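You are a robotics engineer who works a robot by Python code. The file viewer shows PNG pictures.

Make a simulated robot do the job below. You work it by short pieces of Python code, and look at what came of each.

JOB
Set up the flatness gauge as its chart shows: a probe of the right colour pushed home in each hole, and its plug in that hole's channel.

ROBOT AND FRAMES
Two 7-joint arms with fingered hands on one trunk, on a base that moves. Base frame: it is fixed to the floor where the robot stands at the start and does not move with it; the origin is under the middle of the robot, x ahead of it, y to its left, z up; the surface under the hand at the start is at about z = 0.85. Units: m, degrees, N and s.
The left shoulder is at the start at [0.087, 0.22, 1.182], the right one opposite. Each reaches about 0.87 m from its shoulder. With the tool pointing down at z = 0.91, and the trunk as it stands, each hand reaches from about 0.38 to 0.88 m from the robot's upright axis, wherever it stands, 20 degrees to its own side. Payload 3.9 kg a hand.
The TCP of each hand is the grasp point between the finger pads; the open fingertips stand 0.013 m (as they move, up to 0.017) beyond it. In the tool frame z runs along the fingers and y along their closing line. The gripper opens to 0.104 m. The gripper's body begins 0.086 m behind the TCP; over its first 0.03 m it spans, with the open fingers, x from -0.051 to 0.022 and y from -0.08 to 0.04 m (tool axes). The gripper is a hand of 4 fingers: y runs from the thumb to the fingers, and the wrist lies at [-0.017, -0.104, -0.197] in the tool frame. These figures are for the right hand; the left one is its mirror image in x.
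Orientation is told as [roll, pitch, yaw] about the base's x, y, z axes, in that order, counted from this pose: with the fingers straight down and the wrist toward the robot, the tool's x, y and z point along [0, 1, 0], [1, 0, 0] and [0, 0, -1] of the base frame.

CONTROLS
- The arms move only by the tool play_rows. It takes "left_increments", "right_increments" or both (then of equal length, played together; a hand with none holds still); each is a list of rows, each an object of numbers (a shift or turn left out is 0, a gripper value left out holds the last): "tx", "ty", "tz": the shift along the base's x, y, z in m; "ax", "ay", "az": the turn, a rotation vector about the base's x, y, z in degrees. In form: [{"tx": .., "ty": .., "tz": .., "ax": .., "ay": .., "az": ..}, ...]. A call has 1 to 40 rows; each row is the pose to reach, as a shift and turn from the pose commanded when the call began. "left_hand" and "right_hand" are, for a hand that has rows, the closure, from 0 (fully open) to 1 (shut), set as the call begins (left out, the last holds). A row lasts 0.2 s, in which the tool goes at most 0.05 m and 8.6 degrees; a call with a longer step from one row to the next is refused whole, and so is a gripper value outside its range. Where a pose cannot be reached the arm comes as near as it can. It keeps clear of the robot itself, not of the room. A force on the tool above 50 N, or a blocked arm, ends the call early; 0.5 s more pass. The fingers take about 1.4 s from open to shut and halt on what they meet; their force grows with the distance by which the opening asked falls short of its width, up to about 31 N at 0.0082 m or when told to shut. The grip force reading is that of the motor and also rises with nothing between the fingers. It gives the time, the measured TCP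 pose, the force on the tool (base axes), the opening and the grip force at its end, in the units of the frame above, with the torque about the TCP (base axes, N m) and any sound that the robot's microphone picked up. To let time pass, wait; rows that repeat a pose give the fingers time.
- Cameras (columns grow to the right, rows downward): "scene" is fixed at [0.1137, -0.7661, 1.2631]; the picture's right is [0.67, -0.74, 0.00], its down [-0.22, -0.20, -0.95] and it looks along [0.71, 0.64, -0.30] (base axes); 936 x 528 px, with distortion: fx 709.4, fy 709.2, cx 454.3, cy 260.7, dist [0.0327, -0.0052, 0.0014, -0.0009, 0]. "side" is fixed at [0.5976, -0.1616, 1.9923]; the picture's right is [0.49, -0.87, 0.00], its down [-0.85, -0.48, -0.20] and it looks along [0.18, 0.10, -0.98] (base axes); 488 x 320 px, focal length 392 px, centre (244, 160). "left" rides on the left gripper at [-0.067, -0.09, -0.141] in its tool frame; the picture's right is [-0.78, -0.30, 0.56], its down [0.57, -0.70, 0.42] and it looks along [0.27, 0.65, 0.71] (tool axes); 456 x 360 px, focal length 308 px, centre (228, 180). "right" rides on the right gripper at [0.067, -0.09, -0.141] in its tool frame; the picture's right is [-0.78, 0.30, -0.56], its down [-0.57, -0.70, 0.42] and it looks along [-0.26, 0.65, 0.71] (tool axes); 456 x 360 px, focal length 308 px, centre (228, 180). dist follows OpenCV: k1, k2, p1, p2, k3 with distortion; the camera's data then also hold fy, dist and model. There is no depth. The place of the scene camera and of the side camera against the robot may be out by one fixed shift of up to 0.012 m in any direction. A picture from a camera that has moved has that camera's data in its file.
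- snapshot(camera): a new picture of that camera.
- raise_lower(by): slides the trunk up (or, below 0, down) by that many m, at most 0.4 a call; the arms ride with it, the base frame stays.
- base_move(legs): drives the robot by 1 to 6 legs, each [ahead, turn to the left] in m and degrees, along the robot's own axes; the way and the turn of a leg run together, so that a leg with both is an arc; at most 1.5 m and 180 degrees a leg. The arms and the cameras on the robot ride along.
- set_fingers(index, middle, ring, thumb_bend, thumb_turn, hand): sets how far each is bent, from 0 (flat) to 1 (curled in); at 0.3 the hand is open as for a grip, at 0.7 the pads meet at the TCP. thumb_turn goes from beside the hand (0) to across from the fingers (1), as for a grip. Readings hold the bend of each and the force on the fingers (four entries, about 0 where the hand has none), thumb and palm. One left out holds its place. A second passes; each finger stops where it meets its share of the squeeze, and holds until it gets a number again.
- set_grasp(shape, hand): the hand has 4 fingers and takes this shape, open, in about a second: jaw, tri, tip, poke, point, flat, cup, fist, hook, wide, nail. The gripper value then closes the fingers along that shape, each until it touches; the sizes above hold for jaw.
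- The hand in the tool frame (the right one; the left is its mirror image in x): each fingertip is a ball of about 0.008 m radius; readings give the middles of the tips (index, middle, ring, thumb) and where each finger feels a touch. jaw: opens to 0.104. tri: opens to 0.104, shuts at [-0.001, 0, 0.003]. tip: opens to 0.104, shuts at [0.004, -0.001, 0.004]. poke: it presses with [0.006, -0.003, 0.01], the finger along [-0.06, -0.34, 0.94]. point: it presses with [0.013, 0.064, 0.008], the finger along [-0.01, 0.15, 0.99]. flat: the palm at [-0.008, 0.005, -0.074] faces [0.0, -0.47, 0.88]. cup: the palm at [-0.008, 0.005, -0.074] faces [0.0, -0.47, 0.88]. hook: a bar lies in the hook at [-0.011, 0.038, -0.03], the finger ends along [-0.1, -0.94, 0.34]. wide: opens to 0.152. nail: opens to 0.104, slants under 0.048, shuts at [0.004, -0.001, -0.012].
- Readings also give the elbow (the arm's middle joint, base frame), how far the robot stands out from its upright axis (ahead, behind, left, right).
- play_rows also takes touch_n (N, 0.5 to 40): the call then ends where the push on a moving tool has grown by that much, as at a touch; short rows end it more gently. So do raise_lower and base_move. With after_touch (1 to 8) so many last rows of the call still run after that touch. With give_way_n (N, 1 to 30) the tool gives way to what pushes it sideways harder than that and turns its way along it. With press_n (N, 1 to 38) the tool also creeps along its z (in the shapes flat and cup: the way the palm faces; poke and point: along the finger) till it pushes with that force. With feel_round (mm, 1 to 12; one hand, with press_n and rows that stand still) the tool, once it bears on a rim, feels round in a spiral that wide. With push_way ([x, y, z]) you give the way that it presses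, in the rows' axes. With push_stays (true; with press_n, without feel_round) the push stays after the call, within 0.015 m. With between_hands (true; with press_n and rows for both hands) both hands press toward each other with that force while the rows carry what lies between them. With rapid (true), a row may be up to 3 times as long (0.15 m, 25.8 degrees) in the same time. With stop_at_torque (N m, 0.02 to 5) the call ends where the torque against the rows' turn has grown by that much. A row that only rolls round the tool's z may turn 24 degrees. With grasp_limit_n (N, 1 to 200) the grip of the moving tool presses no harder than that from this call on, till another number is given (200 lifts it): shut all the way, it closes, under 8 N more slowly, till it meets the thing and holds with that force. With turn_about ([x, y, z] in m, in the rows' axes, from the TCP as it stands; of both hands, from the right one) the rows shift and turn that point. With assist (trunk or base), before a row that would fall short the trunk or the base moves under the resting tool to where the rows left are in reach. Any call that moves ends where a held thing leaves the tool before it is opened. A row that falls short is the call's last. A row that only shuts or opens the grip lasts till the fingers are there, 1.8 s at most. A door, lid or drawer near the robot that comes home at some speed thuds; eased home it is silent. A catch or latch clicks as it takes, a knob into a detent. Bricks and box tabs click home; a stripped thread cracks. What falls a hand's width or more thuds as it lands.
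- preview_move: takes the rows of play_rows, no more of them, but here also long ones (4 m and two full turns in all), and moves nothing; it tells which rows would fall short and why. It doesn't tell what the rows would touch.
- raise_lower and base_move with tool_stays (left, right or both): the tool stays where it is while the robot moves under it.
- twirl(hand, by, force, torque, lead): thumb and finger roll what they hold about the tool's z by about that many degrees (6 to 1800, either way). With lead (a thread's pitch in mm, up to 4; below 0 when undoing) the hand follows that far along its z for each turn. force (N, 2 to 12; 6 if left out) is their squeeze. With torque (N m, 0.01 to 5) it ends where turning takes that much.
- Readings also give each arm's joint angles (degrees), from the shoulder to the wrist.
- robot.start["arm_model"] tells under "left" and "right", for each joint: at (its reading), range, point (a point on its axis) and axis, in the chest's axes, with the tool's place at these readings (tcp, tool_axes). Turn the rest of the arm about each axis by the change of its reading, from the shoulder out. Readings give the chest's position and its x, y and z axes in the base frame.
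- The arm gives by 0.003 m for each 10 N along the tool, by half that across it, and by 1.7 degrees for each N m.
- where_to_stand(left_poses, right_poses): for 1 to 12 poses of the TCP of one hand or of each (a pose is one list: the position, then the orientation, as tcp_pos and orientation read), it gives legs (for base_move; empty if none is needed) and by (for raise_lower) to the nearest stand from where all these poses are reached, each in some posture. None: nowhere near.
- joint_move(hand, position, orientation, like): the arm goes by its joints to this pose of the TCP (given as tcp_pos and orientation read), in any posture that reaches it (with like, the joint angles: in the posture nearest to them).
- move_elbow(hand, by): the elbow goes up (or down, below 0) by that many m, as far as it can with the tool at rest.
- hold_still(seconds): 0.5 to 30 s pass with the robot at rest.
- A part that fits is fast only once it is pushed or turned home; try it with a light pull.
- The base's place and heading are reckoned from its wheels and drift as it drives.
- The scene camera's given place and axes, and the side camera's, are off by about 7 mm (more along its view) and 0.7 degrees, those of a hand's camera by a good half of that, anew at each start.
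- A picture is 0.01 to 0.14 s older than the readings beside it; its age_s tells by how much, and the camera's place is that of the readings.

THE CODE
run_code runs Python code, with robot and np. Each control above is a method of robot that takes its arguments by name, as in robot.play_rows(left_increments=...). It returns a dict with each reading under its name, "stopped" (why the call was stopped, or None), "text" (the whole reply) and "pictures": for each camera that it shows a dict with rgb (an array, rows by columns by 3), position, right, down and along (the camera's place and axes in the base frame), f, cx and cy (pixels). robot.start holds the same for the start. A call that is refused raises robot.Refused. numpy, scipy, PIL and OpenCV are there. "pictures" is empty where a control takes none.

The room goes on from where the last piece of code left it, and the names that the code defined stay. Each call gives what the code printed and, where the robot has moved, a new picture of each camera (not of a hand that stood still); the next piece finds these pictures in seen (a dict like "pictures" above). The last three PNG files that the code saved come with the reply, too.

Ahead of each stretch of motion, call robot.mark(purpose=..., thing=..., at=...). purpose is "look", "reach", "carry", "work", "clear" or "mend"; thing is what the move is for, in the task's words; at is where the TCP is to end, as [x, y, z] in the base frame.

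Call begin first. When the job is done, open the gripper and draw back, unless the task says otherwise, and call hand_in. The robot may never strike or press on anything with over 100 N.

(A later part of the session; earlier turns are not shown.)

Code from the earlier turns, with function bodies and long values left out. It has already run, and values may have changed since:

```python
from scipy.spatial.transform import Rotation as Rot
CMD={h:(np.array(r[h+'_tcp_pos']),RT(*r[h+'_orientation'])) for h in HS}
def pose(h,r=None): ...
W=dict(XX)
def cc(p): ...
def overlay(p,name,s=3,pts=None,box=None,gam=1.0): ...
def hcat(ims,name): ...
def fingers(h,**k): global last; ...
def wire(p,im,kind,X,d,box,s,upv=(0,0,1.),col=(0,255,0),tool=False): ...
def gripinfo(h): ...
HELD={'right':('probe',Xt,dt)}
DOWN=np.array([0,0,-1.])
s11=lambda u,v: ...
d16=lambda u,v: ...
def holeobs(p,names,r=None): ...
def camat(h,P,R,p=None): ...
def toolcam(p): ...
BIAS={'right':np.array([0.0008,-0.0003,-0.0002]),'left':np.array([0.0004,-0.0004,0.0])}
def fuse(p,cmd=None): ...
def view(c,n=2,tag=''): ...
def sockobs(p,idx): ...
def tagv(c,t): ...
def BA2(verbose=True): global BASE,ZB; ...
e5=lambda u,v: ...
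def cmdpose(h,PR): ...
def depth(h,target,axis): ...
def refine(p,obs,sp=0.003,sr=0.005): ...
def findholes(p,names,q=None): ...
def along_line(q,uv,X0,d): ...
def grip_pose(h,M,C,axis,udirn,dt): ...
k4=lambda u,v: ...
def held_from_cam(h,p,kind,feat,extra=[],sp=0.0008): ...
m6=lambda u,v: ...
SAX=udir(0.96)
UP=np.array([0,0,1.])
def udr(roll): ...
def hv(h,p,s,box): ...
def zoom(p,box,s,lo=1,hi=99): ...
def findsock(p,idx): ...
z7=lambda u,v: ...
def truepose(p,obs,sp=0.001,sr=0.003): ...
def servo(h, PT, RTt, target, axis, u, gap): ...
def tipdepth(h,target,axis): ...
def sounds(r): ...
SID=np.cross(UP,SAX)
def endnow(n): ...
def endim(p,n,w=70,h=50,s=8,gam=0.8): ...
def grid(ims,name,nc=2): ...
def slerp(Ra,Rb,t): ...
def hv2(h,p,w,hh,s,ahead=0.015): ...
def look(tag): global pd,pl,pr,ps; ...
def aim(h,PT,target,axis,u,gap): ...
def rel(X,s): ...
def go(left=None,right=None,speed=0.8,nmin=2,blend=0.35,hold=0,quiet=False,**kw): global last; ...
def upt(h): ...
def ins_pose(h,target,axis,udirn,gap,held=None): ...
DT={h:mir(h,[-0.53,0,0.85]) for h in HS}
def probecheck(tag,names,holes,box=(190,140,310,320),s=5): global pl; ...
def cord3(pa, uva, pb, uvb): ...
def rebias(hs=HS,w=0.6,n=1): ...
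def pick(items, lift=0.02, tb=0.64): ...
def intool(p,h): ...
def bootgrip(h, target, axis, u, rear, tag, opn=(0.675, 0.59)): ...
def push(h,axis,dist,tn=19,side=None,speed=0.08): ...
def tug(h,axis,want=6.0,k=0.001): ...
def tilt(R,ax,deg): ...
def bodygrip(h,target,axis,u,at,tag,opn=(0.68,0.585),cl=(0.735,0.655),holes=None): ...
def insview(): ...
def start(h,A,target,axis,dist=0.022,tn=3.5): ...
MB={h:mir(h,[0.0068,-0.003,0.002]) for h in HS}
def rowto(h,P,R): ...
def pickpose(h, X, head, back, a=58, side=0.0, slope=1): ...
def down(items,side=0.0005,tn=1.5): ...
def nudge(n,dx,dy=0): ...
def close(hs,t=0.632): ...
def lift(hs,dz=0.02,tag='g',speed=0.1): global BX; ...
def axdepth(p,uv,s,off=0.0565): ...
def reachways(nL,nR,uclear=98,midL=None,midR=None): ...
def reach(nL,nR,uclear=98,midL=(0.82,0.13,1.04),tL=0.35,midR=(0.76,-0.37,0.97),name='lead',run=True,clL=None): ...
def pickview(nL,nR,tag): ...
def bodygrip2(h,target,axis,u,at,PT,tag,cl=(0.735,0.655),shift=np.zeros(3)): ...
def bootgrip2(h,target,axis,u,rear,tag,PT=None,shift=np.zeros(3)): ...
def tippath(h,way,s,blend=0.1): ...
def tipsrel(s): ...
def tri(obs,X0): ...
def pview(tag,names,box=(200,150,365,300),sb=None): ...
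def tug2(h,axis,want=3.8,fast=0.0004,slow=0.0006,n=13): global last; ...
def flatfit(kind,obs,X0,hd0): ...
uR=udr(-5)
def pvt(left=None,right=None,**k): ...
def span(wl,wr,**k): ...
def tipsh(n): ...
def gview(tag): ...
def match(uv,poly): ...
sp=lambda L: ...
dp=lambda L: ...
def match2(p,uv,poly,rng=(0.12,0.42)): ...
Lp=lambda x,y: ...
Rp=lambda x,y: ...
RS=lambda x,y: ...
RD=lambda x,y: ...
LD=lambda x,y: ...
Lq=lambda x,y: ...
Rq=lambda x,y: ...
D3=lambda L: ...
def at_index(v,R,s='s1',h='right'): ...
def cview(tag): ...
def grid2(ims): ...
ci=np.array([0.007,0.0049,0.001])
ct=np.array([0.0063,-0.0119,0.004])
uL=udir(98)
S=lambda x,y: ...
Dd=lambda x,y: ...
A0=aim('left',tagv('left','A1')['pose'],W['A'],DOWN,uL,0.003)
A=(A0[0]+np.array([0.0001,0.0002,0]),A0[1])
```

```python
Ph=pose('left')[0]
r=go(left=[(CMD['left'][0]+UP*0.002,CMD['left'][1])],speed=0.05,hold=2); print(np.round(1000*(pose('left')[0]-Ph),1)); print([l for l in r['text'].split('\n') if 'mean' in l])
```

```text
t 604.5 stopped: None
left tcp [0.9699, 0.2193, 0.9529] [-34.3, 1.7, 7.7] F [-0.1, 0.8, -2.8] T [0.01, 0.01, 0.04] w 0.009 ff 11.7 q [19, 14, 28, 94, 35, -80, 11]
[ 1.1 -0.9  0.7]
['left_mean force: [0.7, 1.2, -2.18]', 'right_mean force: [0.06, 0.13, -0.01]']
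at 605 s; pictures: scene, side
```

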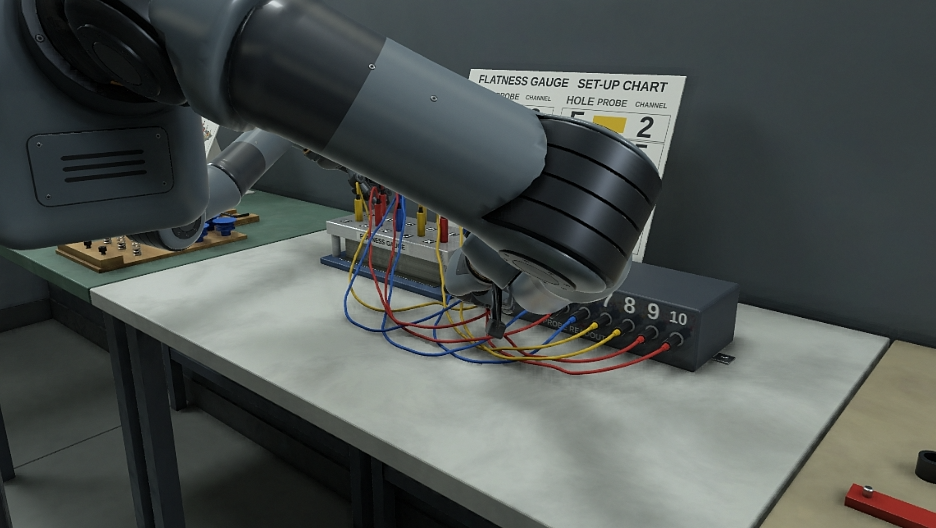

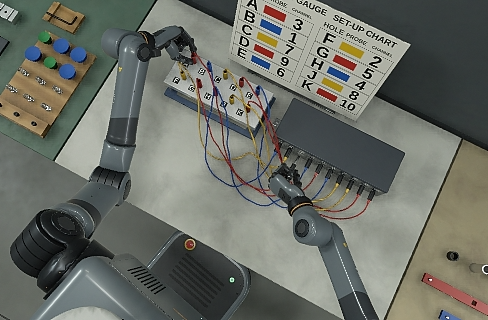

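```python
robot.mark(purpose='clear',thing='red probe in hole A',at=[float(x) for x in CMD['left'][0]])
r=fingers('left',index=0.68,thumb_bend=0.59,thumb_turn=0.95)
rebias(('right',),0.6)
pview('A3','AB',box=(200,150,365,300))
pr=view('right',6,'A3'); br=(186,215,236,315); im=overlay(pr,None,10,pts={'s3':W['s3']},box=br,gam=0.7)
bd=(283,146,311,178); im2=overlay(view('side',6,'A3'),None,28,pts={k:W[k] for k in ('s2','s3','s4')},box=bd,gam=1.0); pd=tagv('side','A3')
hcat([im,im2],'b.png')
```

```text
left w 0.0185 ff 0.0 bend [0.68, 1.0, 1.0, 0.6, 0.96] F [0.7, 0.8, -0.5] stopped None
left index [0.98   0.2109 0.9551] thumb [0.9457 0.2082 0.956 ] tool [-0.0082  0.0097  0.0038] [-0.0067 -0.0247  0.0028] forces [0.0, 0.0, 0.0, 0.0, 0.0, 0.0] {}
right err-bias [ 0.2  0.4 -0.2]
at 606 s; pictures: scene, left, side, a.png, b.png
```

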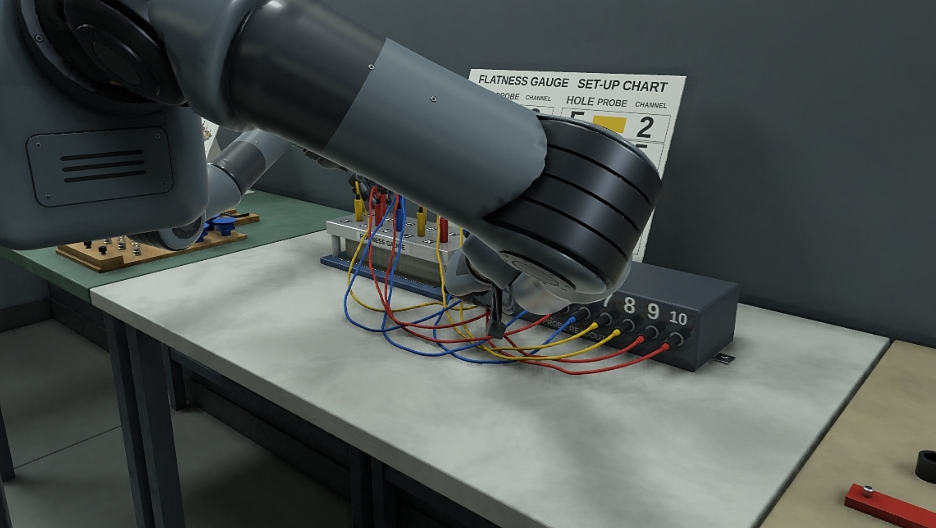

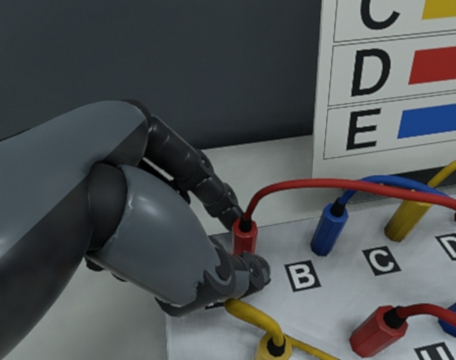

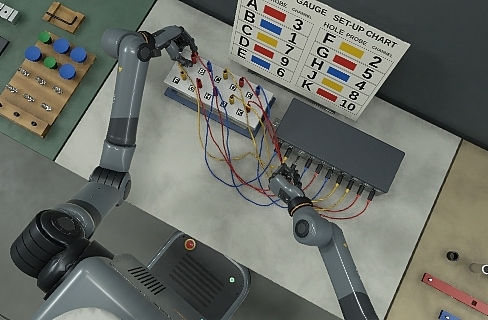

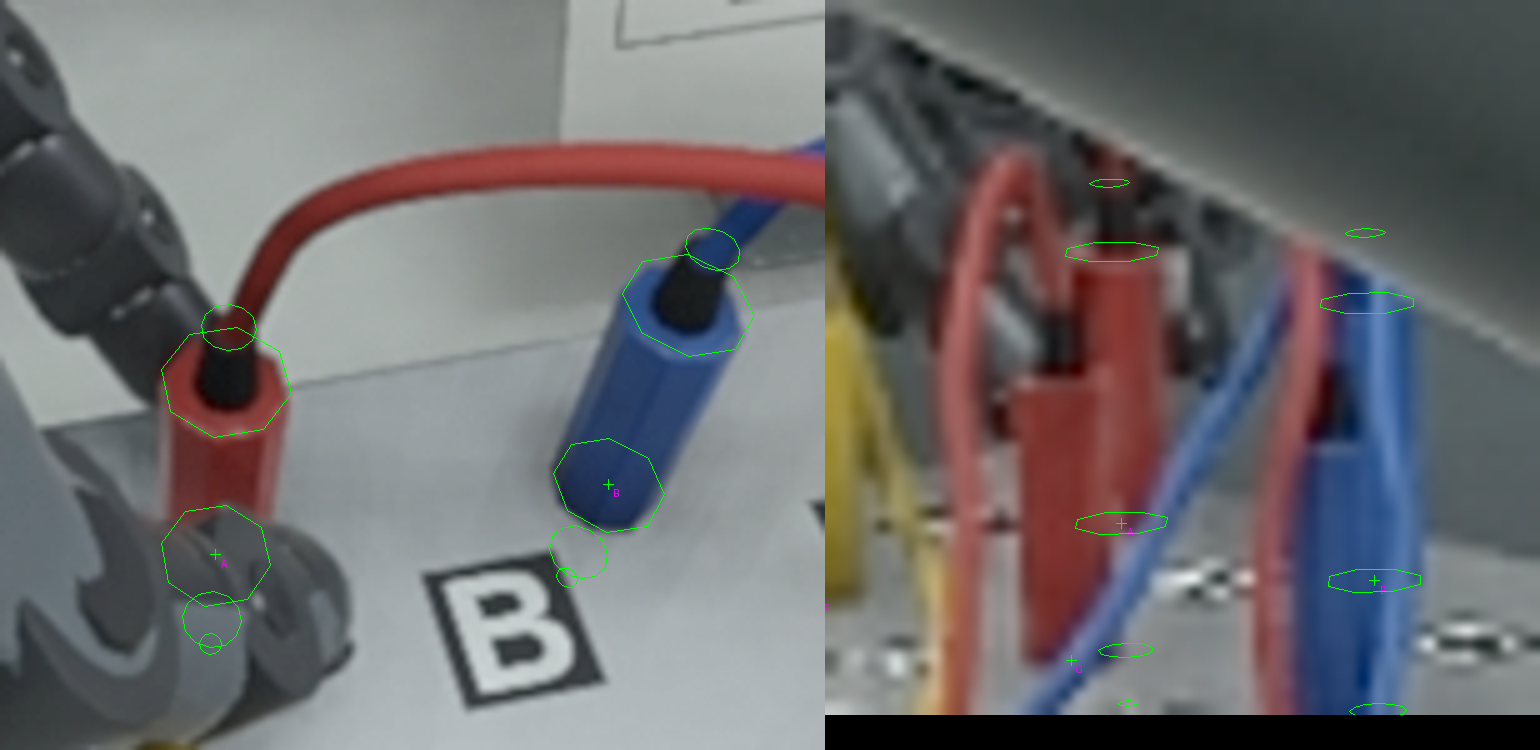

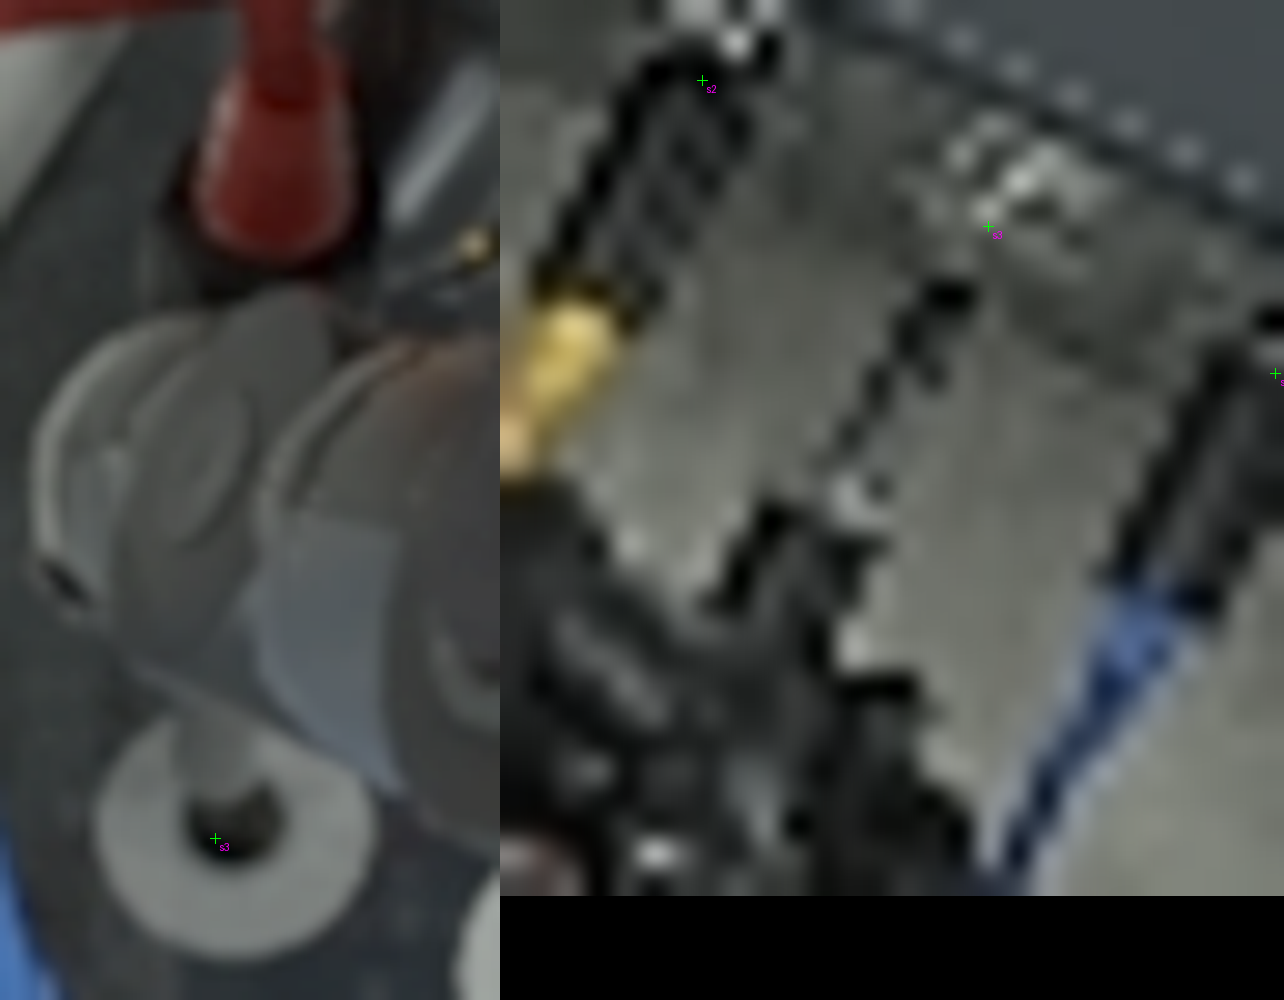

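```python
Rr_=lambda x,y:(br[0]+x/10,br[1]+y/10); Dd=lambda x,y:(bd[0]+(x-500)/28,bd[1]+y/28)
PTr=truepose(pr,{'s3':np.array(Rr_(235,826))}); pr['pose']=PTr
held_from_cam('right',pr,'plug',[('rear',Rr_(272,190),0.7),('boot',Rr_(281,72),1.0),('tip',Rr_(213,762),0.4)],extra=[(intool(pd,'right'),'tip',Dd(958,280),0.5),(intool(pd,'right'),'front',Dd(825,525),0.6)],sp=0.0015) if False else None
```

```text
refine [-0.9  0.5 -0.2 -1.1 -1.7  0.6] res 0.2
at 606 s; pictures: none, as the robot has not moved
```

```python
held_from_cam('right',pr,'plug',[('rear',Rr_(272,190),0.7),('boot',Rr_(281,72),1.0),('tip',Rr_(213,762),0.4)],extra=[(intool(pd,'right'),'tip',Dd(958,280),0.5),(intool(pd,'right'),'front',Dd(825,525),0.6)],sp=0.0015)
A=aim('right',PTr,W['s3'],SAX,uR,0.003)
k,Xt,dt=HELD['right']; print(rel(PTr[0]+PTr[1]@(Xt+dt*0.0425),'s3'), np.round(np.degrees(Rot.from_matrix(A[1]@CMD['right'][1].T).as_rotvec()),1))
```

```text
plug [ 0.0067 -0.006   0.0098] [-0.5319 -0.1637  0.8308] [-0.1  0.6  0.3 -0.4  0.1 -0.  -0.2  0.6 -0.1 -0.1 -0.6 -0.5 -0.5]
pinch along -7.2 off [-1.9 -0.8 -1.4] tilt 57.4
right tip gap 7.0 off [ 0.  -0.  -1.9] axis err 2.3 move [ 3.8 -1.8  1.7] true-cmd [20.4  4.  -4.8]
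[-7.  -0.  -1.9] [ 0.  -0.2  2.3]
at 606 s; pictures: none, as the robot has not moved
```

```python
robot.mark(purpose='work',thing='red plug into channel 3',at=[float(x) for x in A[0]+SAX*0.03])
r=start('right',A,W['s3'],SAX,dist=0.025,tn=7.5); tipsrel('s3')
look('A4'); insview()
```

```text
t 607.8 stopped: None
right tcp [0.8519, -0.1829, 0.9017] [-55.5, 4.8, 100.3] F [-6.8, 0.4, 0.6] T [-0.02, 0.04, -0.08] w 0.0081 ff 12.5 q [38, 52, -66, 92, -68, 15, 52]
tip in by 17.7 mm, off [-0.   0.7  0.4]
[12.8, 0.1, 0.1, 0.1, 13.1, 0.0]
right pinch centre [ 0.0087 -0.0063  0.0022] line [-0.1527  0.9882 -0.0085] contacts [([2.1, -4.8, -0.1], 15), ([-0.5, 6.7, 0.7], 8)]
0 [-33.1  11.3   4.4]
3 [-31.1 -12.1   3.2]
at 608 s; pictures: scene, right, side, a.png, b.png
```

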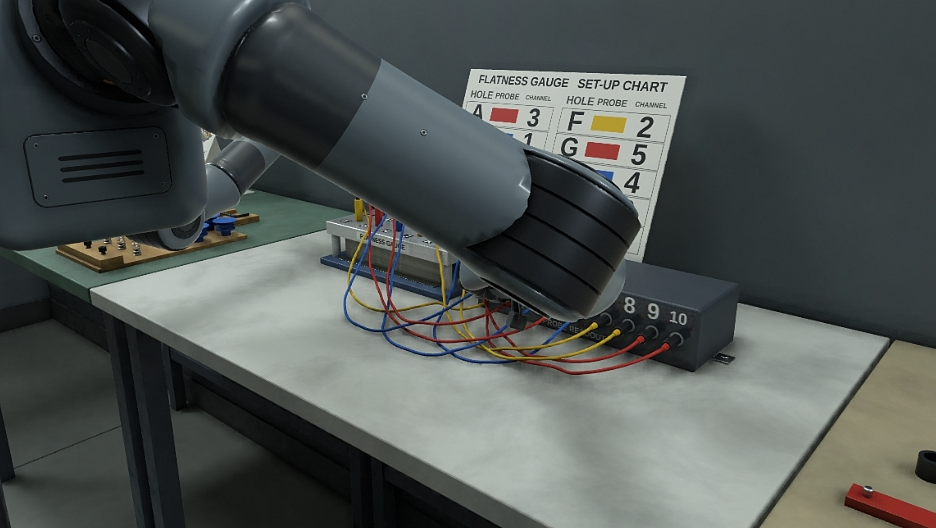

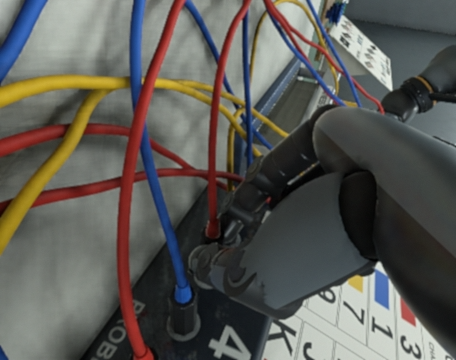

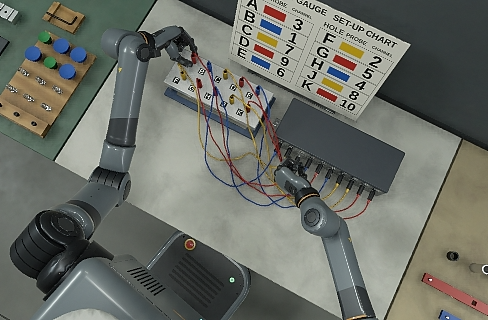

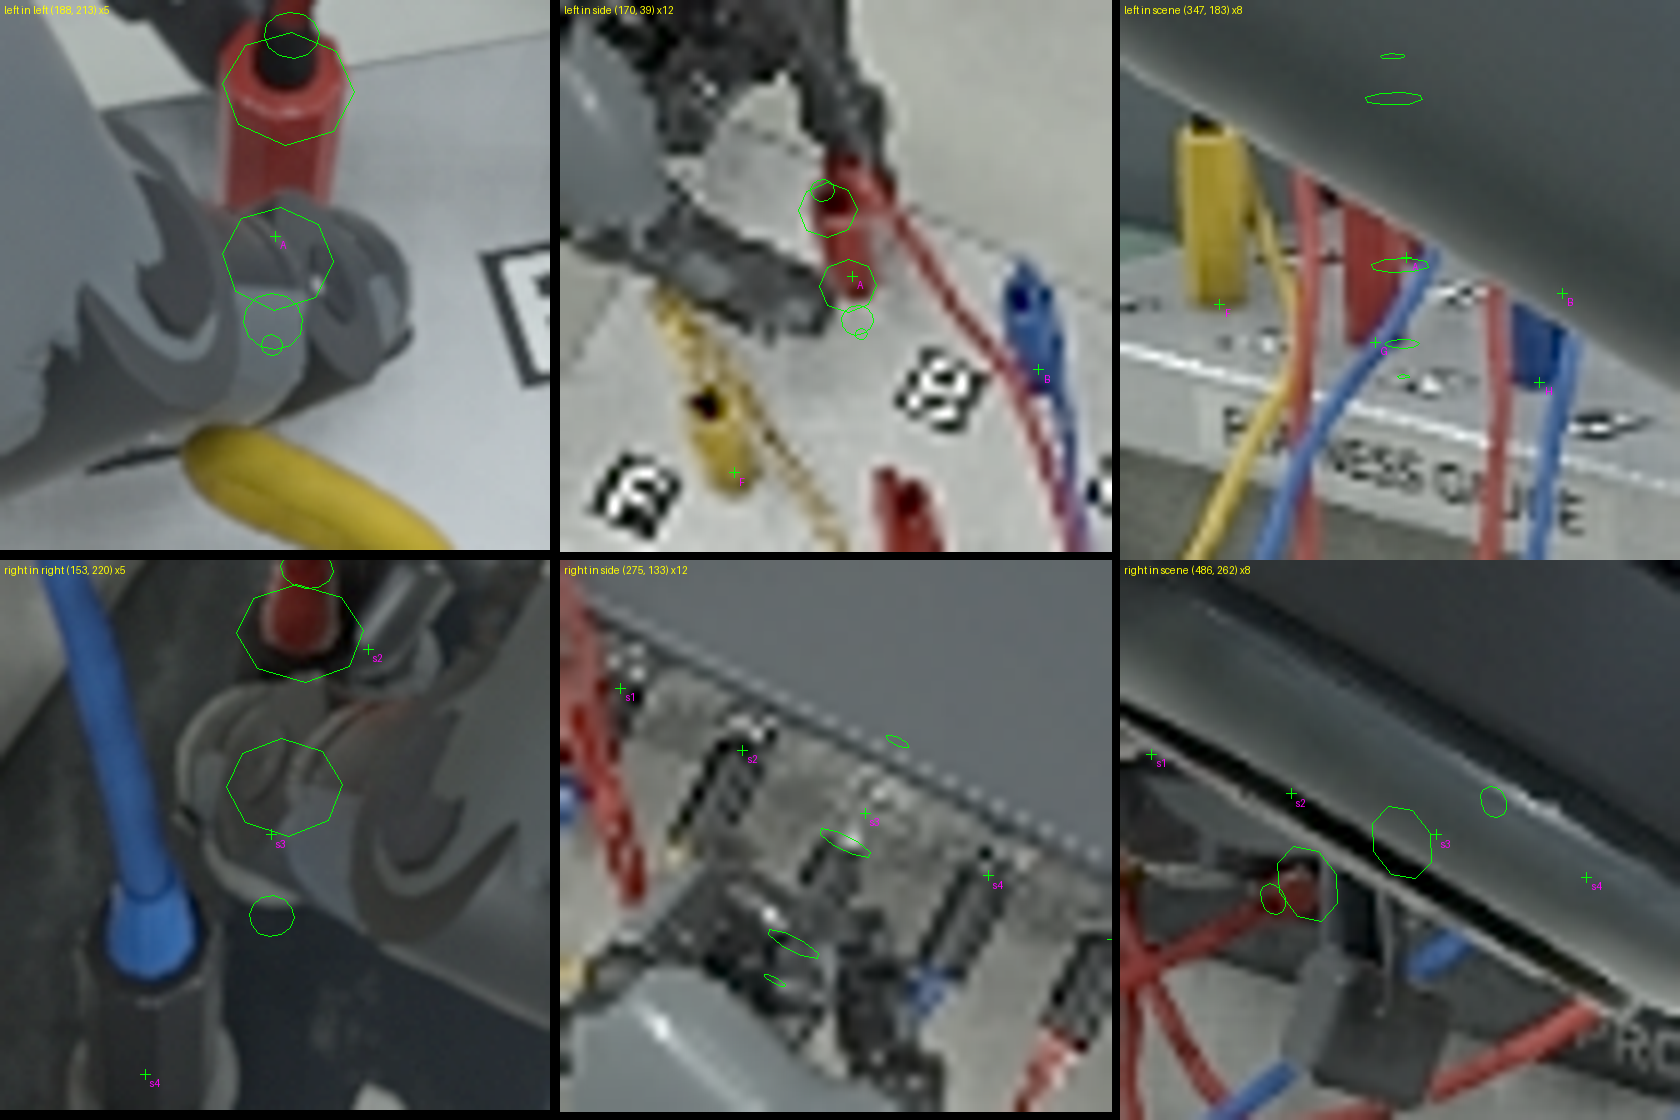

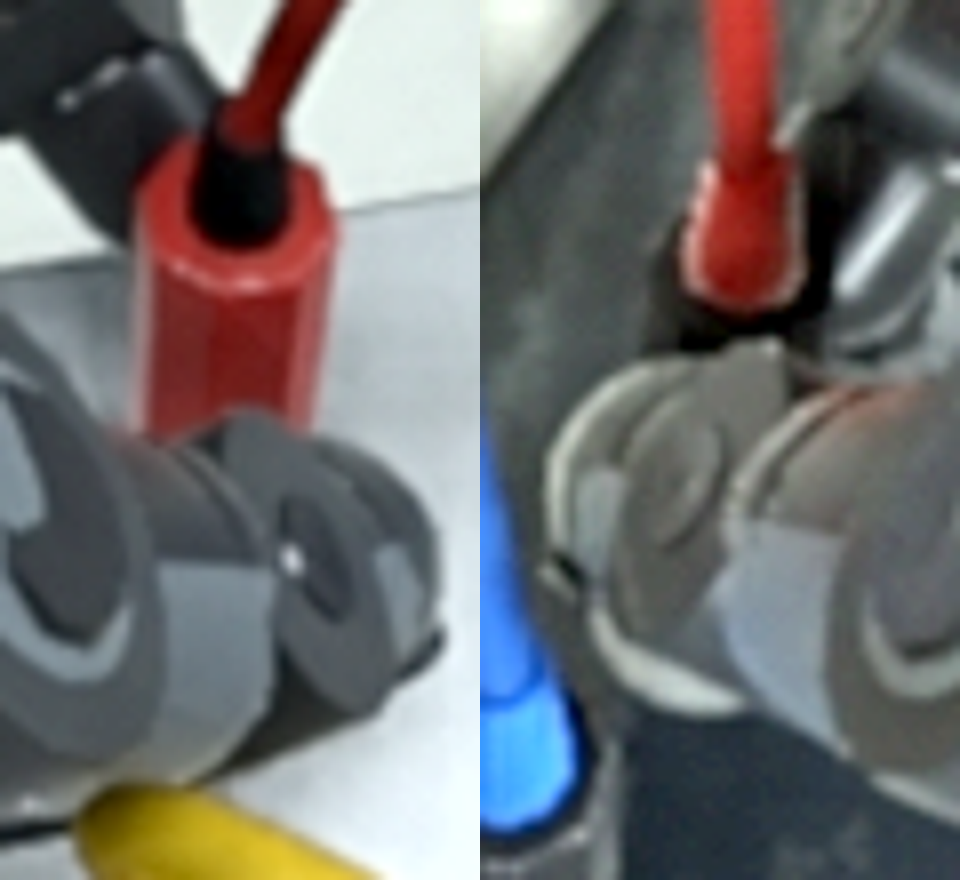

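```python
r=fingers('right',index=0.695,thumb_bend=0.60,thumb_turn=0.95); tipsrel('s3'); print(r['right_finger forces'])
P,R=pose('right'); BIAS['right']=0.25*BIAS['right']+0.75*(P-CMD['right'][0]); print(BIAS['right'])
def cv3(tag,dep):
    look(tag)
    bx=(150,190,290,330); im2=overlay(pr,None,6,pts={k:W[k] for k in ('s2','s3','s4')},box=bx,gam=0.55); wire(pr,im2,'plug',W['s3']-SAX*(0.0425-dep),SAX,bx,6,upv=(0,0,1))
    b3=(272,138,314,180); im3=overlay(pd,None,20,pts={k:W[k] for k in ['s2','s3','s4']},box=b3,gam=0.7); wire(pd,im3,'plug',W['s3']-SAX*(0.0425-dep),SAX,b3,20,upv=(0,0,1))
    hcat([im2,im3],'a.png')
cv3('A5',0.016)
h='right'; Pb,Rb=grip_pose(h,MB[h],W['s3']-SAX*(0.0565-0.016+0.008),SAX,uR,DT[h])
print('move',np.round(1000*(Pb-CMD[h][0]),1),np.round(np.degrees(Rot.from_matrix(Rb@CMD[h][1].T).as_rotvec()),1))
tippath('right',[(Pb,Rb)],'s3')
```

```text
right w 0.0158 ff 0.1 bend [0.69, 1.0, 1.0, 0.6, 0.96] F [-0.3, 0.5, -0.4] stopped None
right index [ 0.8546 -0.1757  0.8919] thumb [ 0.8598 -0.2052  0.8961] tool [0.0076 0.0087 0.0043] [ 0.0063 -0.0215  0.0033] forces [0.1, 0.0, 0.1, 0.0, 0.0, 0.1] {}
0 [-27.4  14.2   1.9]
3 [-22.6 -15.4   6. ]
[0.1, 0.0, 0.1, 0.0, 0.0, 0.1]
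[ 0.0208  0.0045 -0.0039]
move [-20.9  -3.3  -4.8] [-0.  -0.  -9.8]
[[-27.4, 14.3, 1.8], [-22.4, -15.3, 6.1]]
[[-29.9, 13.9, 1.2], [-25.7, -15.7, 5.5]]
[[-32.5, 13.6, 0.6], [-28.9, -16.2, 4.9]]
[[-35.0, 13.2, -0.0], [-32.1, -16.6, 4.2]]
[[-37.6, 12.8, -0.6], [-35.3, -17.0, 3.6]]
[[-40.2, 12.5, -1.3], [-38.5, -17.4, 3.0]]
[[-42.7, 12.1, -1.9], [-41.8, -17.8, 2.4]]
[[-45.3, 11.7, -2.5], [-45.0, -18.2, 1.8]]
[[-47.0, 11.5, -2.9], [-47.1, -18.5, 1.3]]
at 609 s; pictures: scene, right, side, a.png
```

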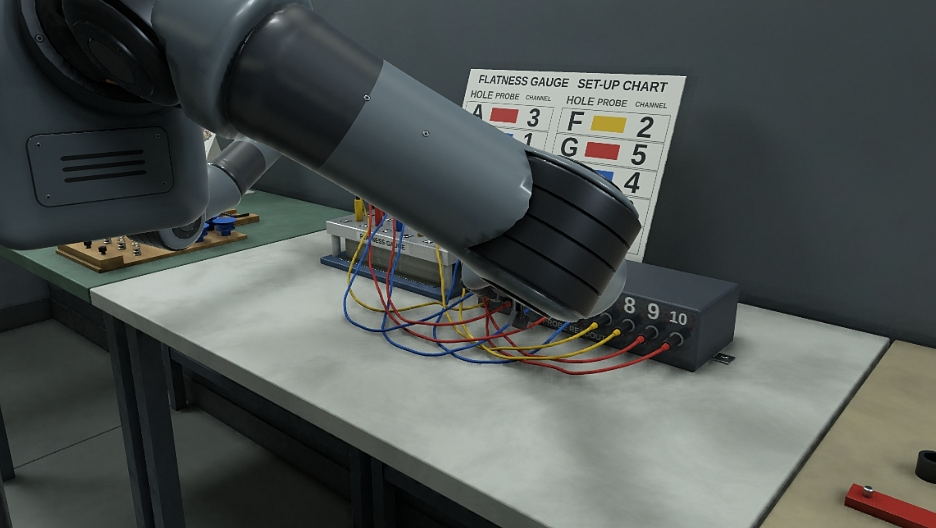

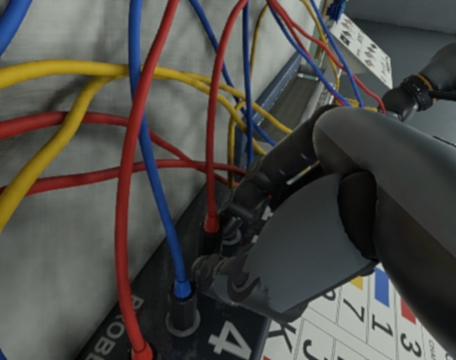

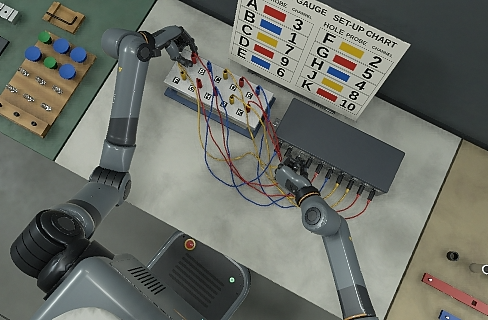

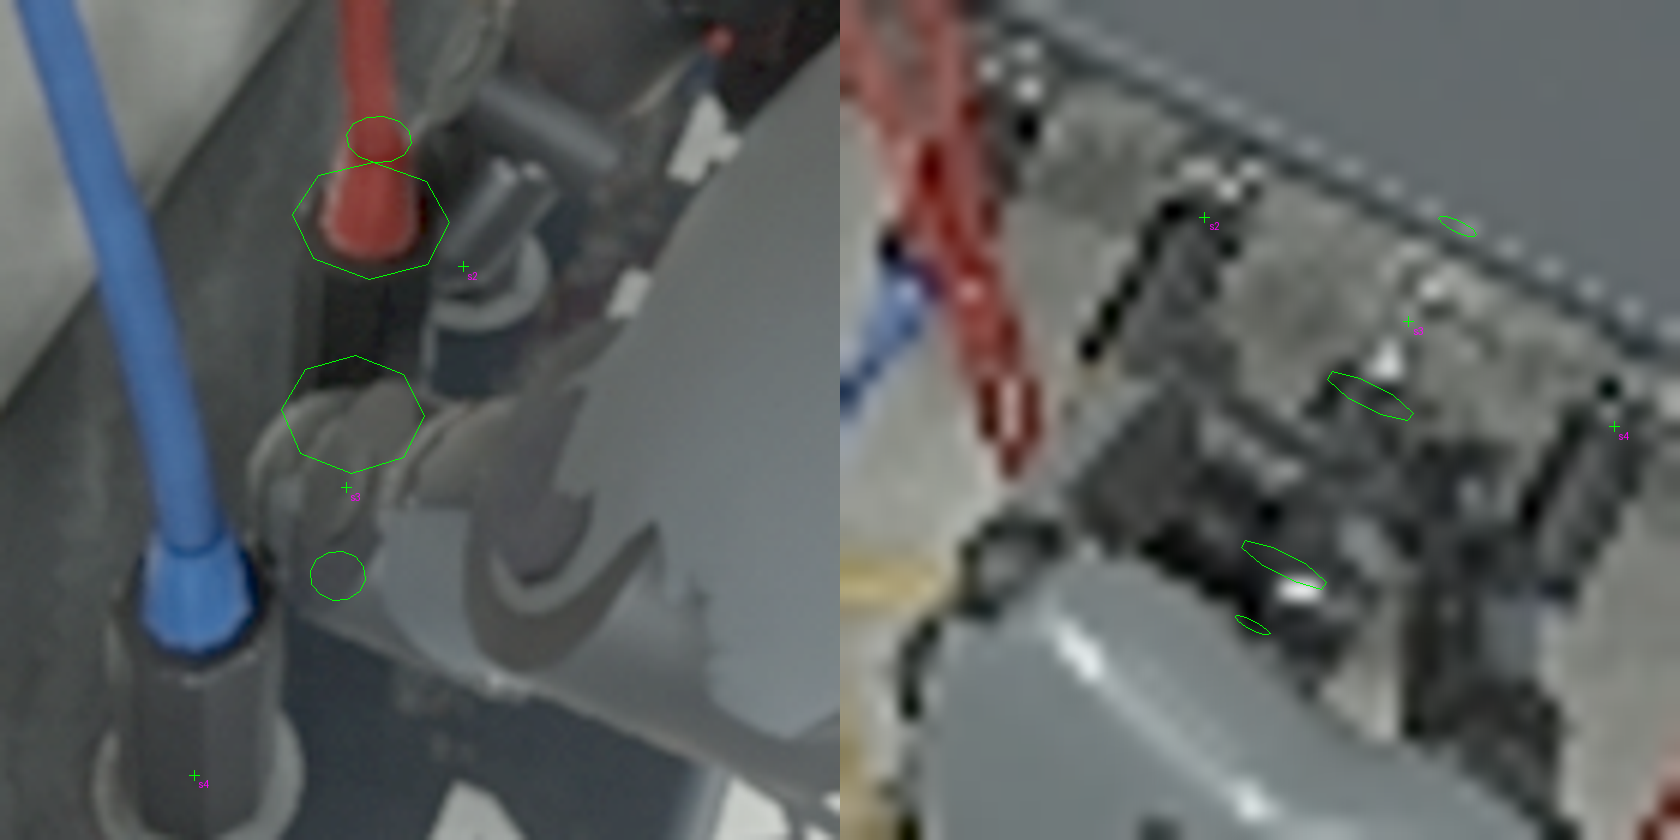

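```python
h='right'; P0,R0=CMD[h]
Pn=W['s3']+SAX*(-0.048)+SID*(0.0002)+UP*(0.0002)-Rb@((ci+ct)/2)-BIAS[h]
way=[(P0-SAX*0.006+SID*0.0008-UP*0.001,slerp(R0,Rb,0.25)),(P0-SAX*0.015-SID*0.0003-UP*0.003,slerp(R0,Rb,0.7)),(Pn,Rb)]
robot.mark(purpose='work',thing='red plug into channel 3',at=[float(x) for x in Pn])
r=go(right=way,speed=0.3,blend=0.2); P,R=pose(h); print(rel(P+R@ci,'s3'),rel(P+R@ct,'s3')); tipsrel('s3'); rebias((h,),0.6); print(r['right_finger forces'])
cv3('A6',0.017)
```

```text
t 610.5 stopped: None
right tcp [0.8352, -0.1858, 0.8976] [-56.1, 4.5, 90.6] F [-0.5, -1.2, -0.7] T [-0.01, 0.01, -0.01] w 0.0173 ff 0.1 q [66, 57, -105, 99, -63, -15, 72]
[-49.9   8.8   0.8] [-47.2  -8.    1.1]
0 [-47.5  12.4  -1.8]
3 [-48.7 -19.1   1.6]
right err-bias [-0.3  0.1  0.7]
[0.1, 0.1, 0.0, 0.1, 0.0, 0.1]
at 611 s; pictures: scene, right, side, a.png
```

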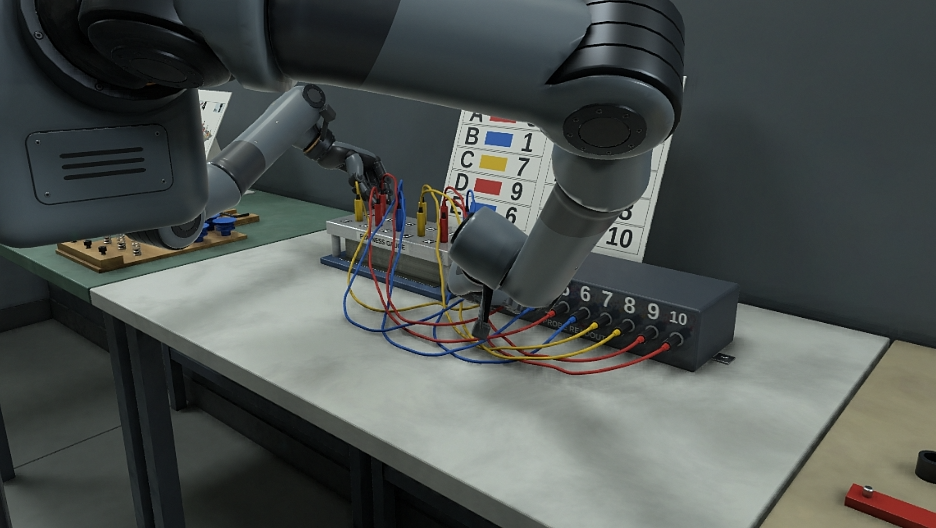

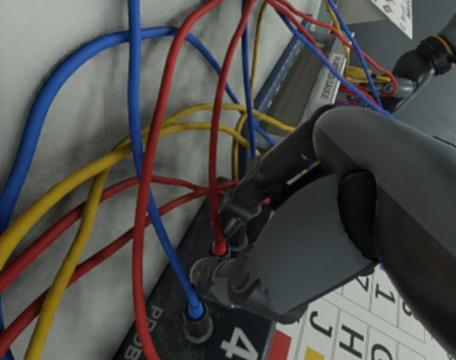

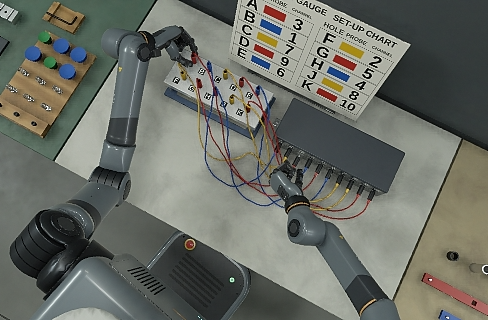

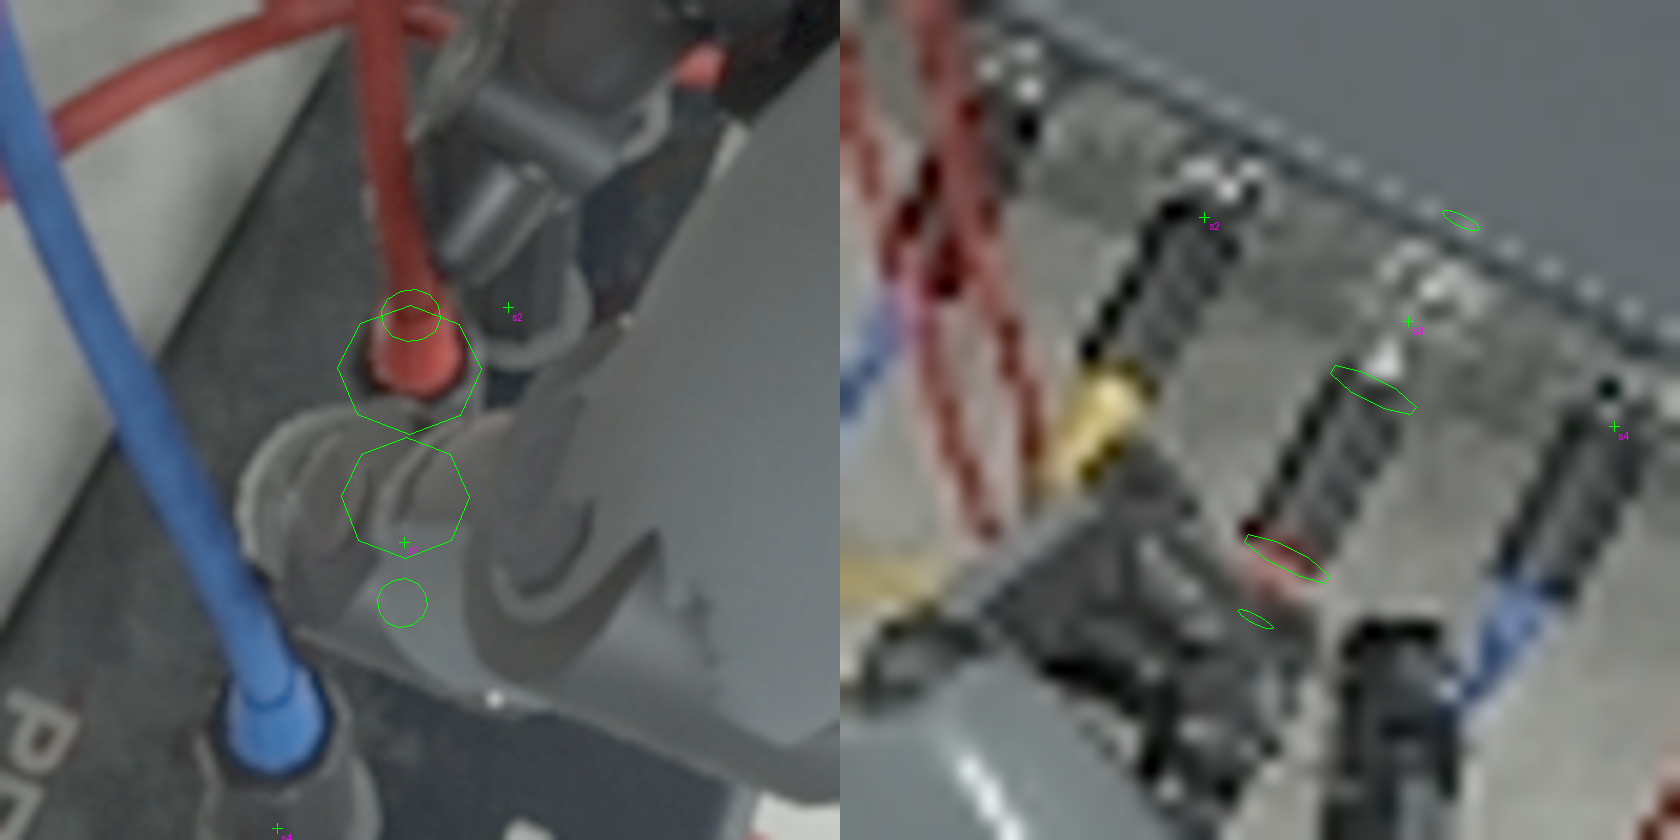

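```python
r=fingers('right',index=0.73,thumb_bend=0.69); gripinfo('right'); tipsrel('s3')
P,R=pose('right'); t=np.array(r['right_fingertips'])
for i in (0,3):
    c=r['right_touch'][i]
    if c is not None: print('contact above centre %.1f'%(1000*(R@(np.array(c)-t[i]))[2]))
```

```text
right w 0.0022 ff 10.2 bend [0.72, 1.0, 1.0, 0.7, 0.98] F [0.0, -0.6, -0.3] stopped None
right index [ 0.8313 -0.1832  0.8913] thumb [ 0.8355 -0.1997  0.8912] tool [0.0067 0.0033 0.0005] [ 0.0057 -0.0132  0.0046] forces [8.5, 0.0, 0.0, 0.0, 10.7, 0.0] {'right_touch': [[0.0075, -0.0008, 0.0014], None, None, [0.0052, -0.0063, 0.0047]]}
right pinch centre [ 0.0062 -0.0049  0.0026] line [ 0.0587  0.9688 -0.2407] contacts [([0.8, -4.1, 0.9], 14), ([-0.5, 6.9, 0.1], 17)]
0 [-50.7   7.1   1.3]
3 [-46.8  -9.5   1.1]
contact above centre -0.8
contact above centre -0.2
at 612 s; pictures: scene, right, side
```

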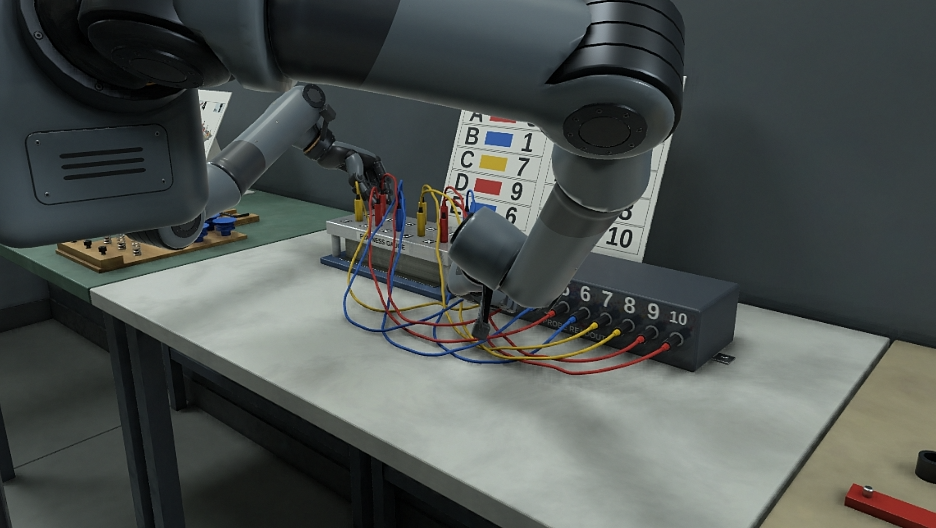

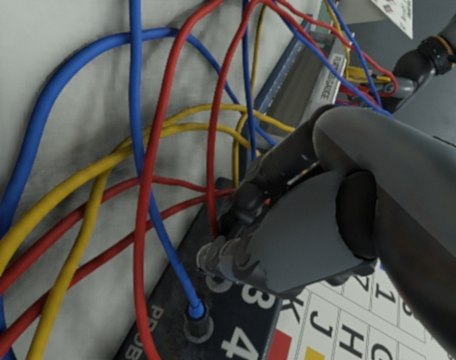

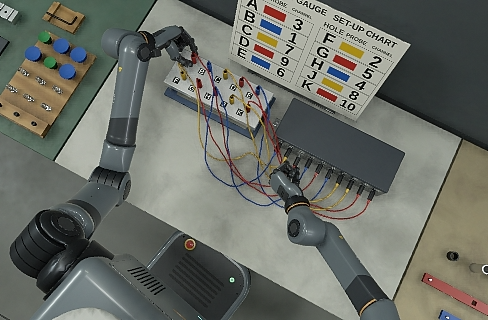

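```python
robot.mark(purpose='work',thing='red plug into channel 3',at=[float(x) for x in CMD['right'][0]+SAX*0.016])
r=push('right',SAX,0.027,tn=20,side=np.zeros(3)); tipsrel('s3'); cv3('A7',0.0285)
```

```text
t 614.3 stopped: None
right tcp [0.8509, -0.1867, 0.8961] [-55.2, 4.7, 90.6] F [-20.2, -4.6, 1.9] T [-0.06, 0.14, -0.21] w 0.0023 ff 17.3 q [67, 55, -103, 95, -65, -11, 75]
  | heard: snap
[11.4, 0.0, 0.1, 0.0, 22.7, 0.0] cmd [27.   0.5  0. ] moved [16.2 -0.7 -1.3]
right pinch centre [ 0.0068 -0.0037  0.0014] line [-0.0342  0.9857 -0.1652] contacts [([1.6, -5.0, 1.6], 17), ([-2.1, 3.3, 3.3], 57)]
0 [-34.9   7.8   0.3]
3 [-33.   -9.6  -0.4]
at 614 s; pictures: scene, right, side, a.png
```

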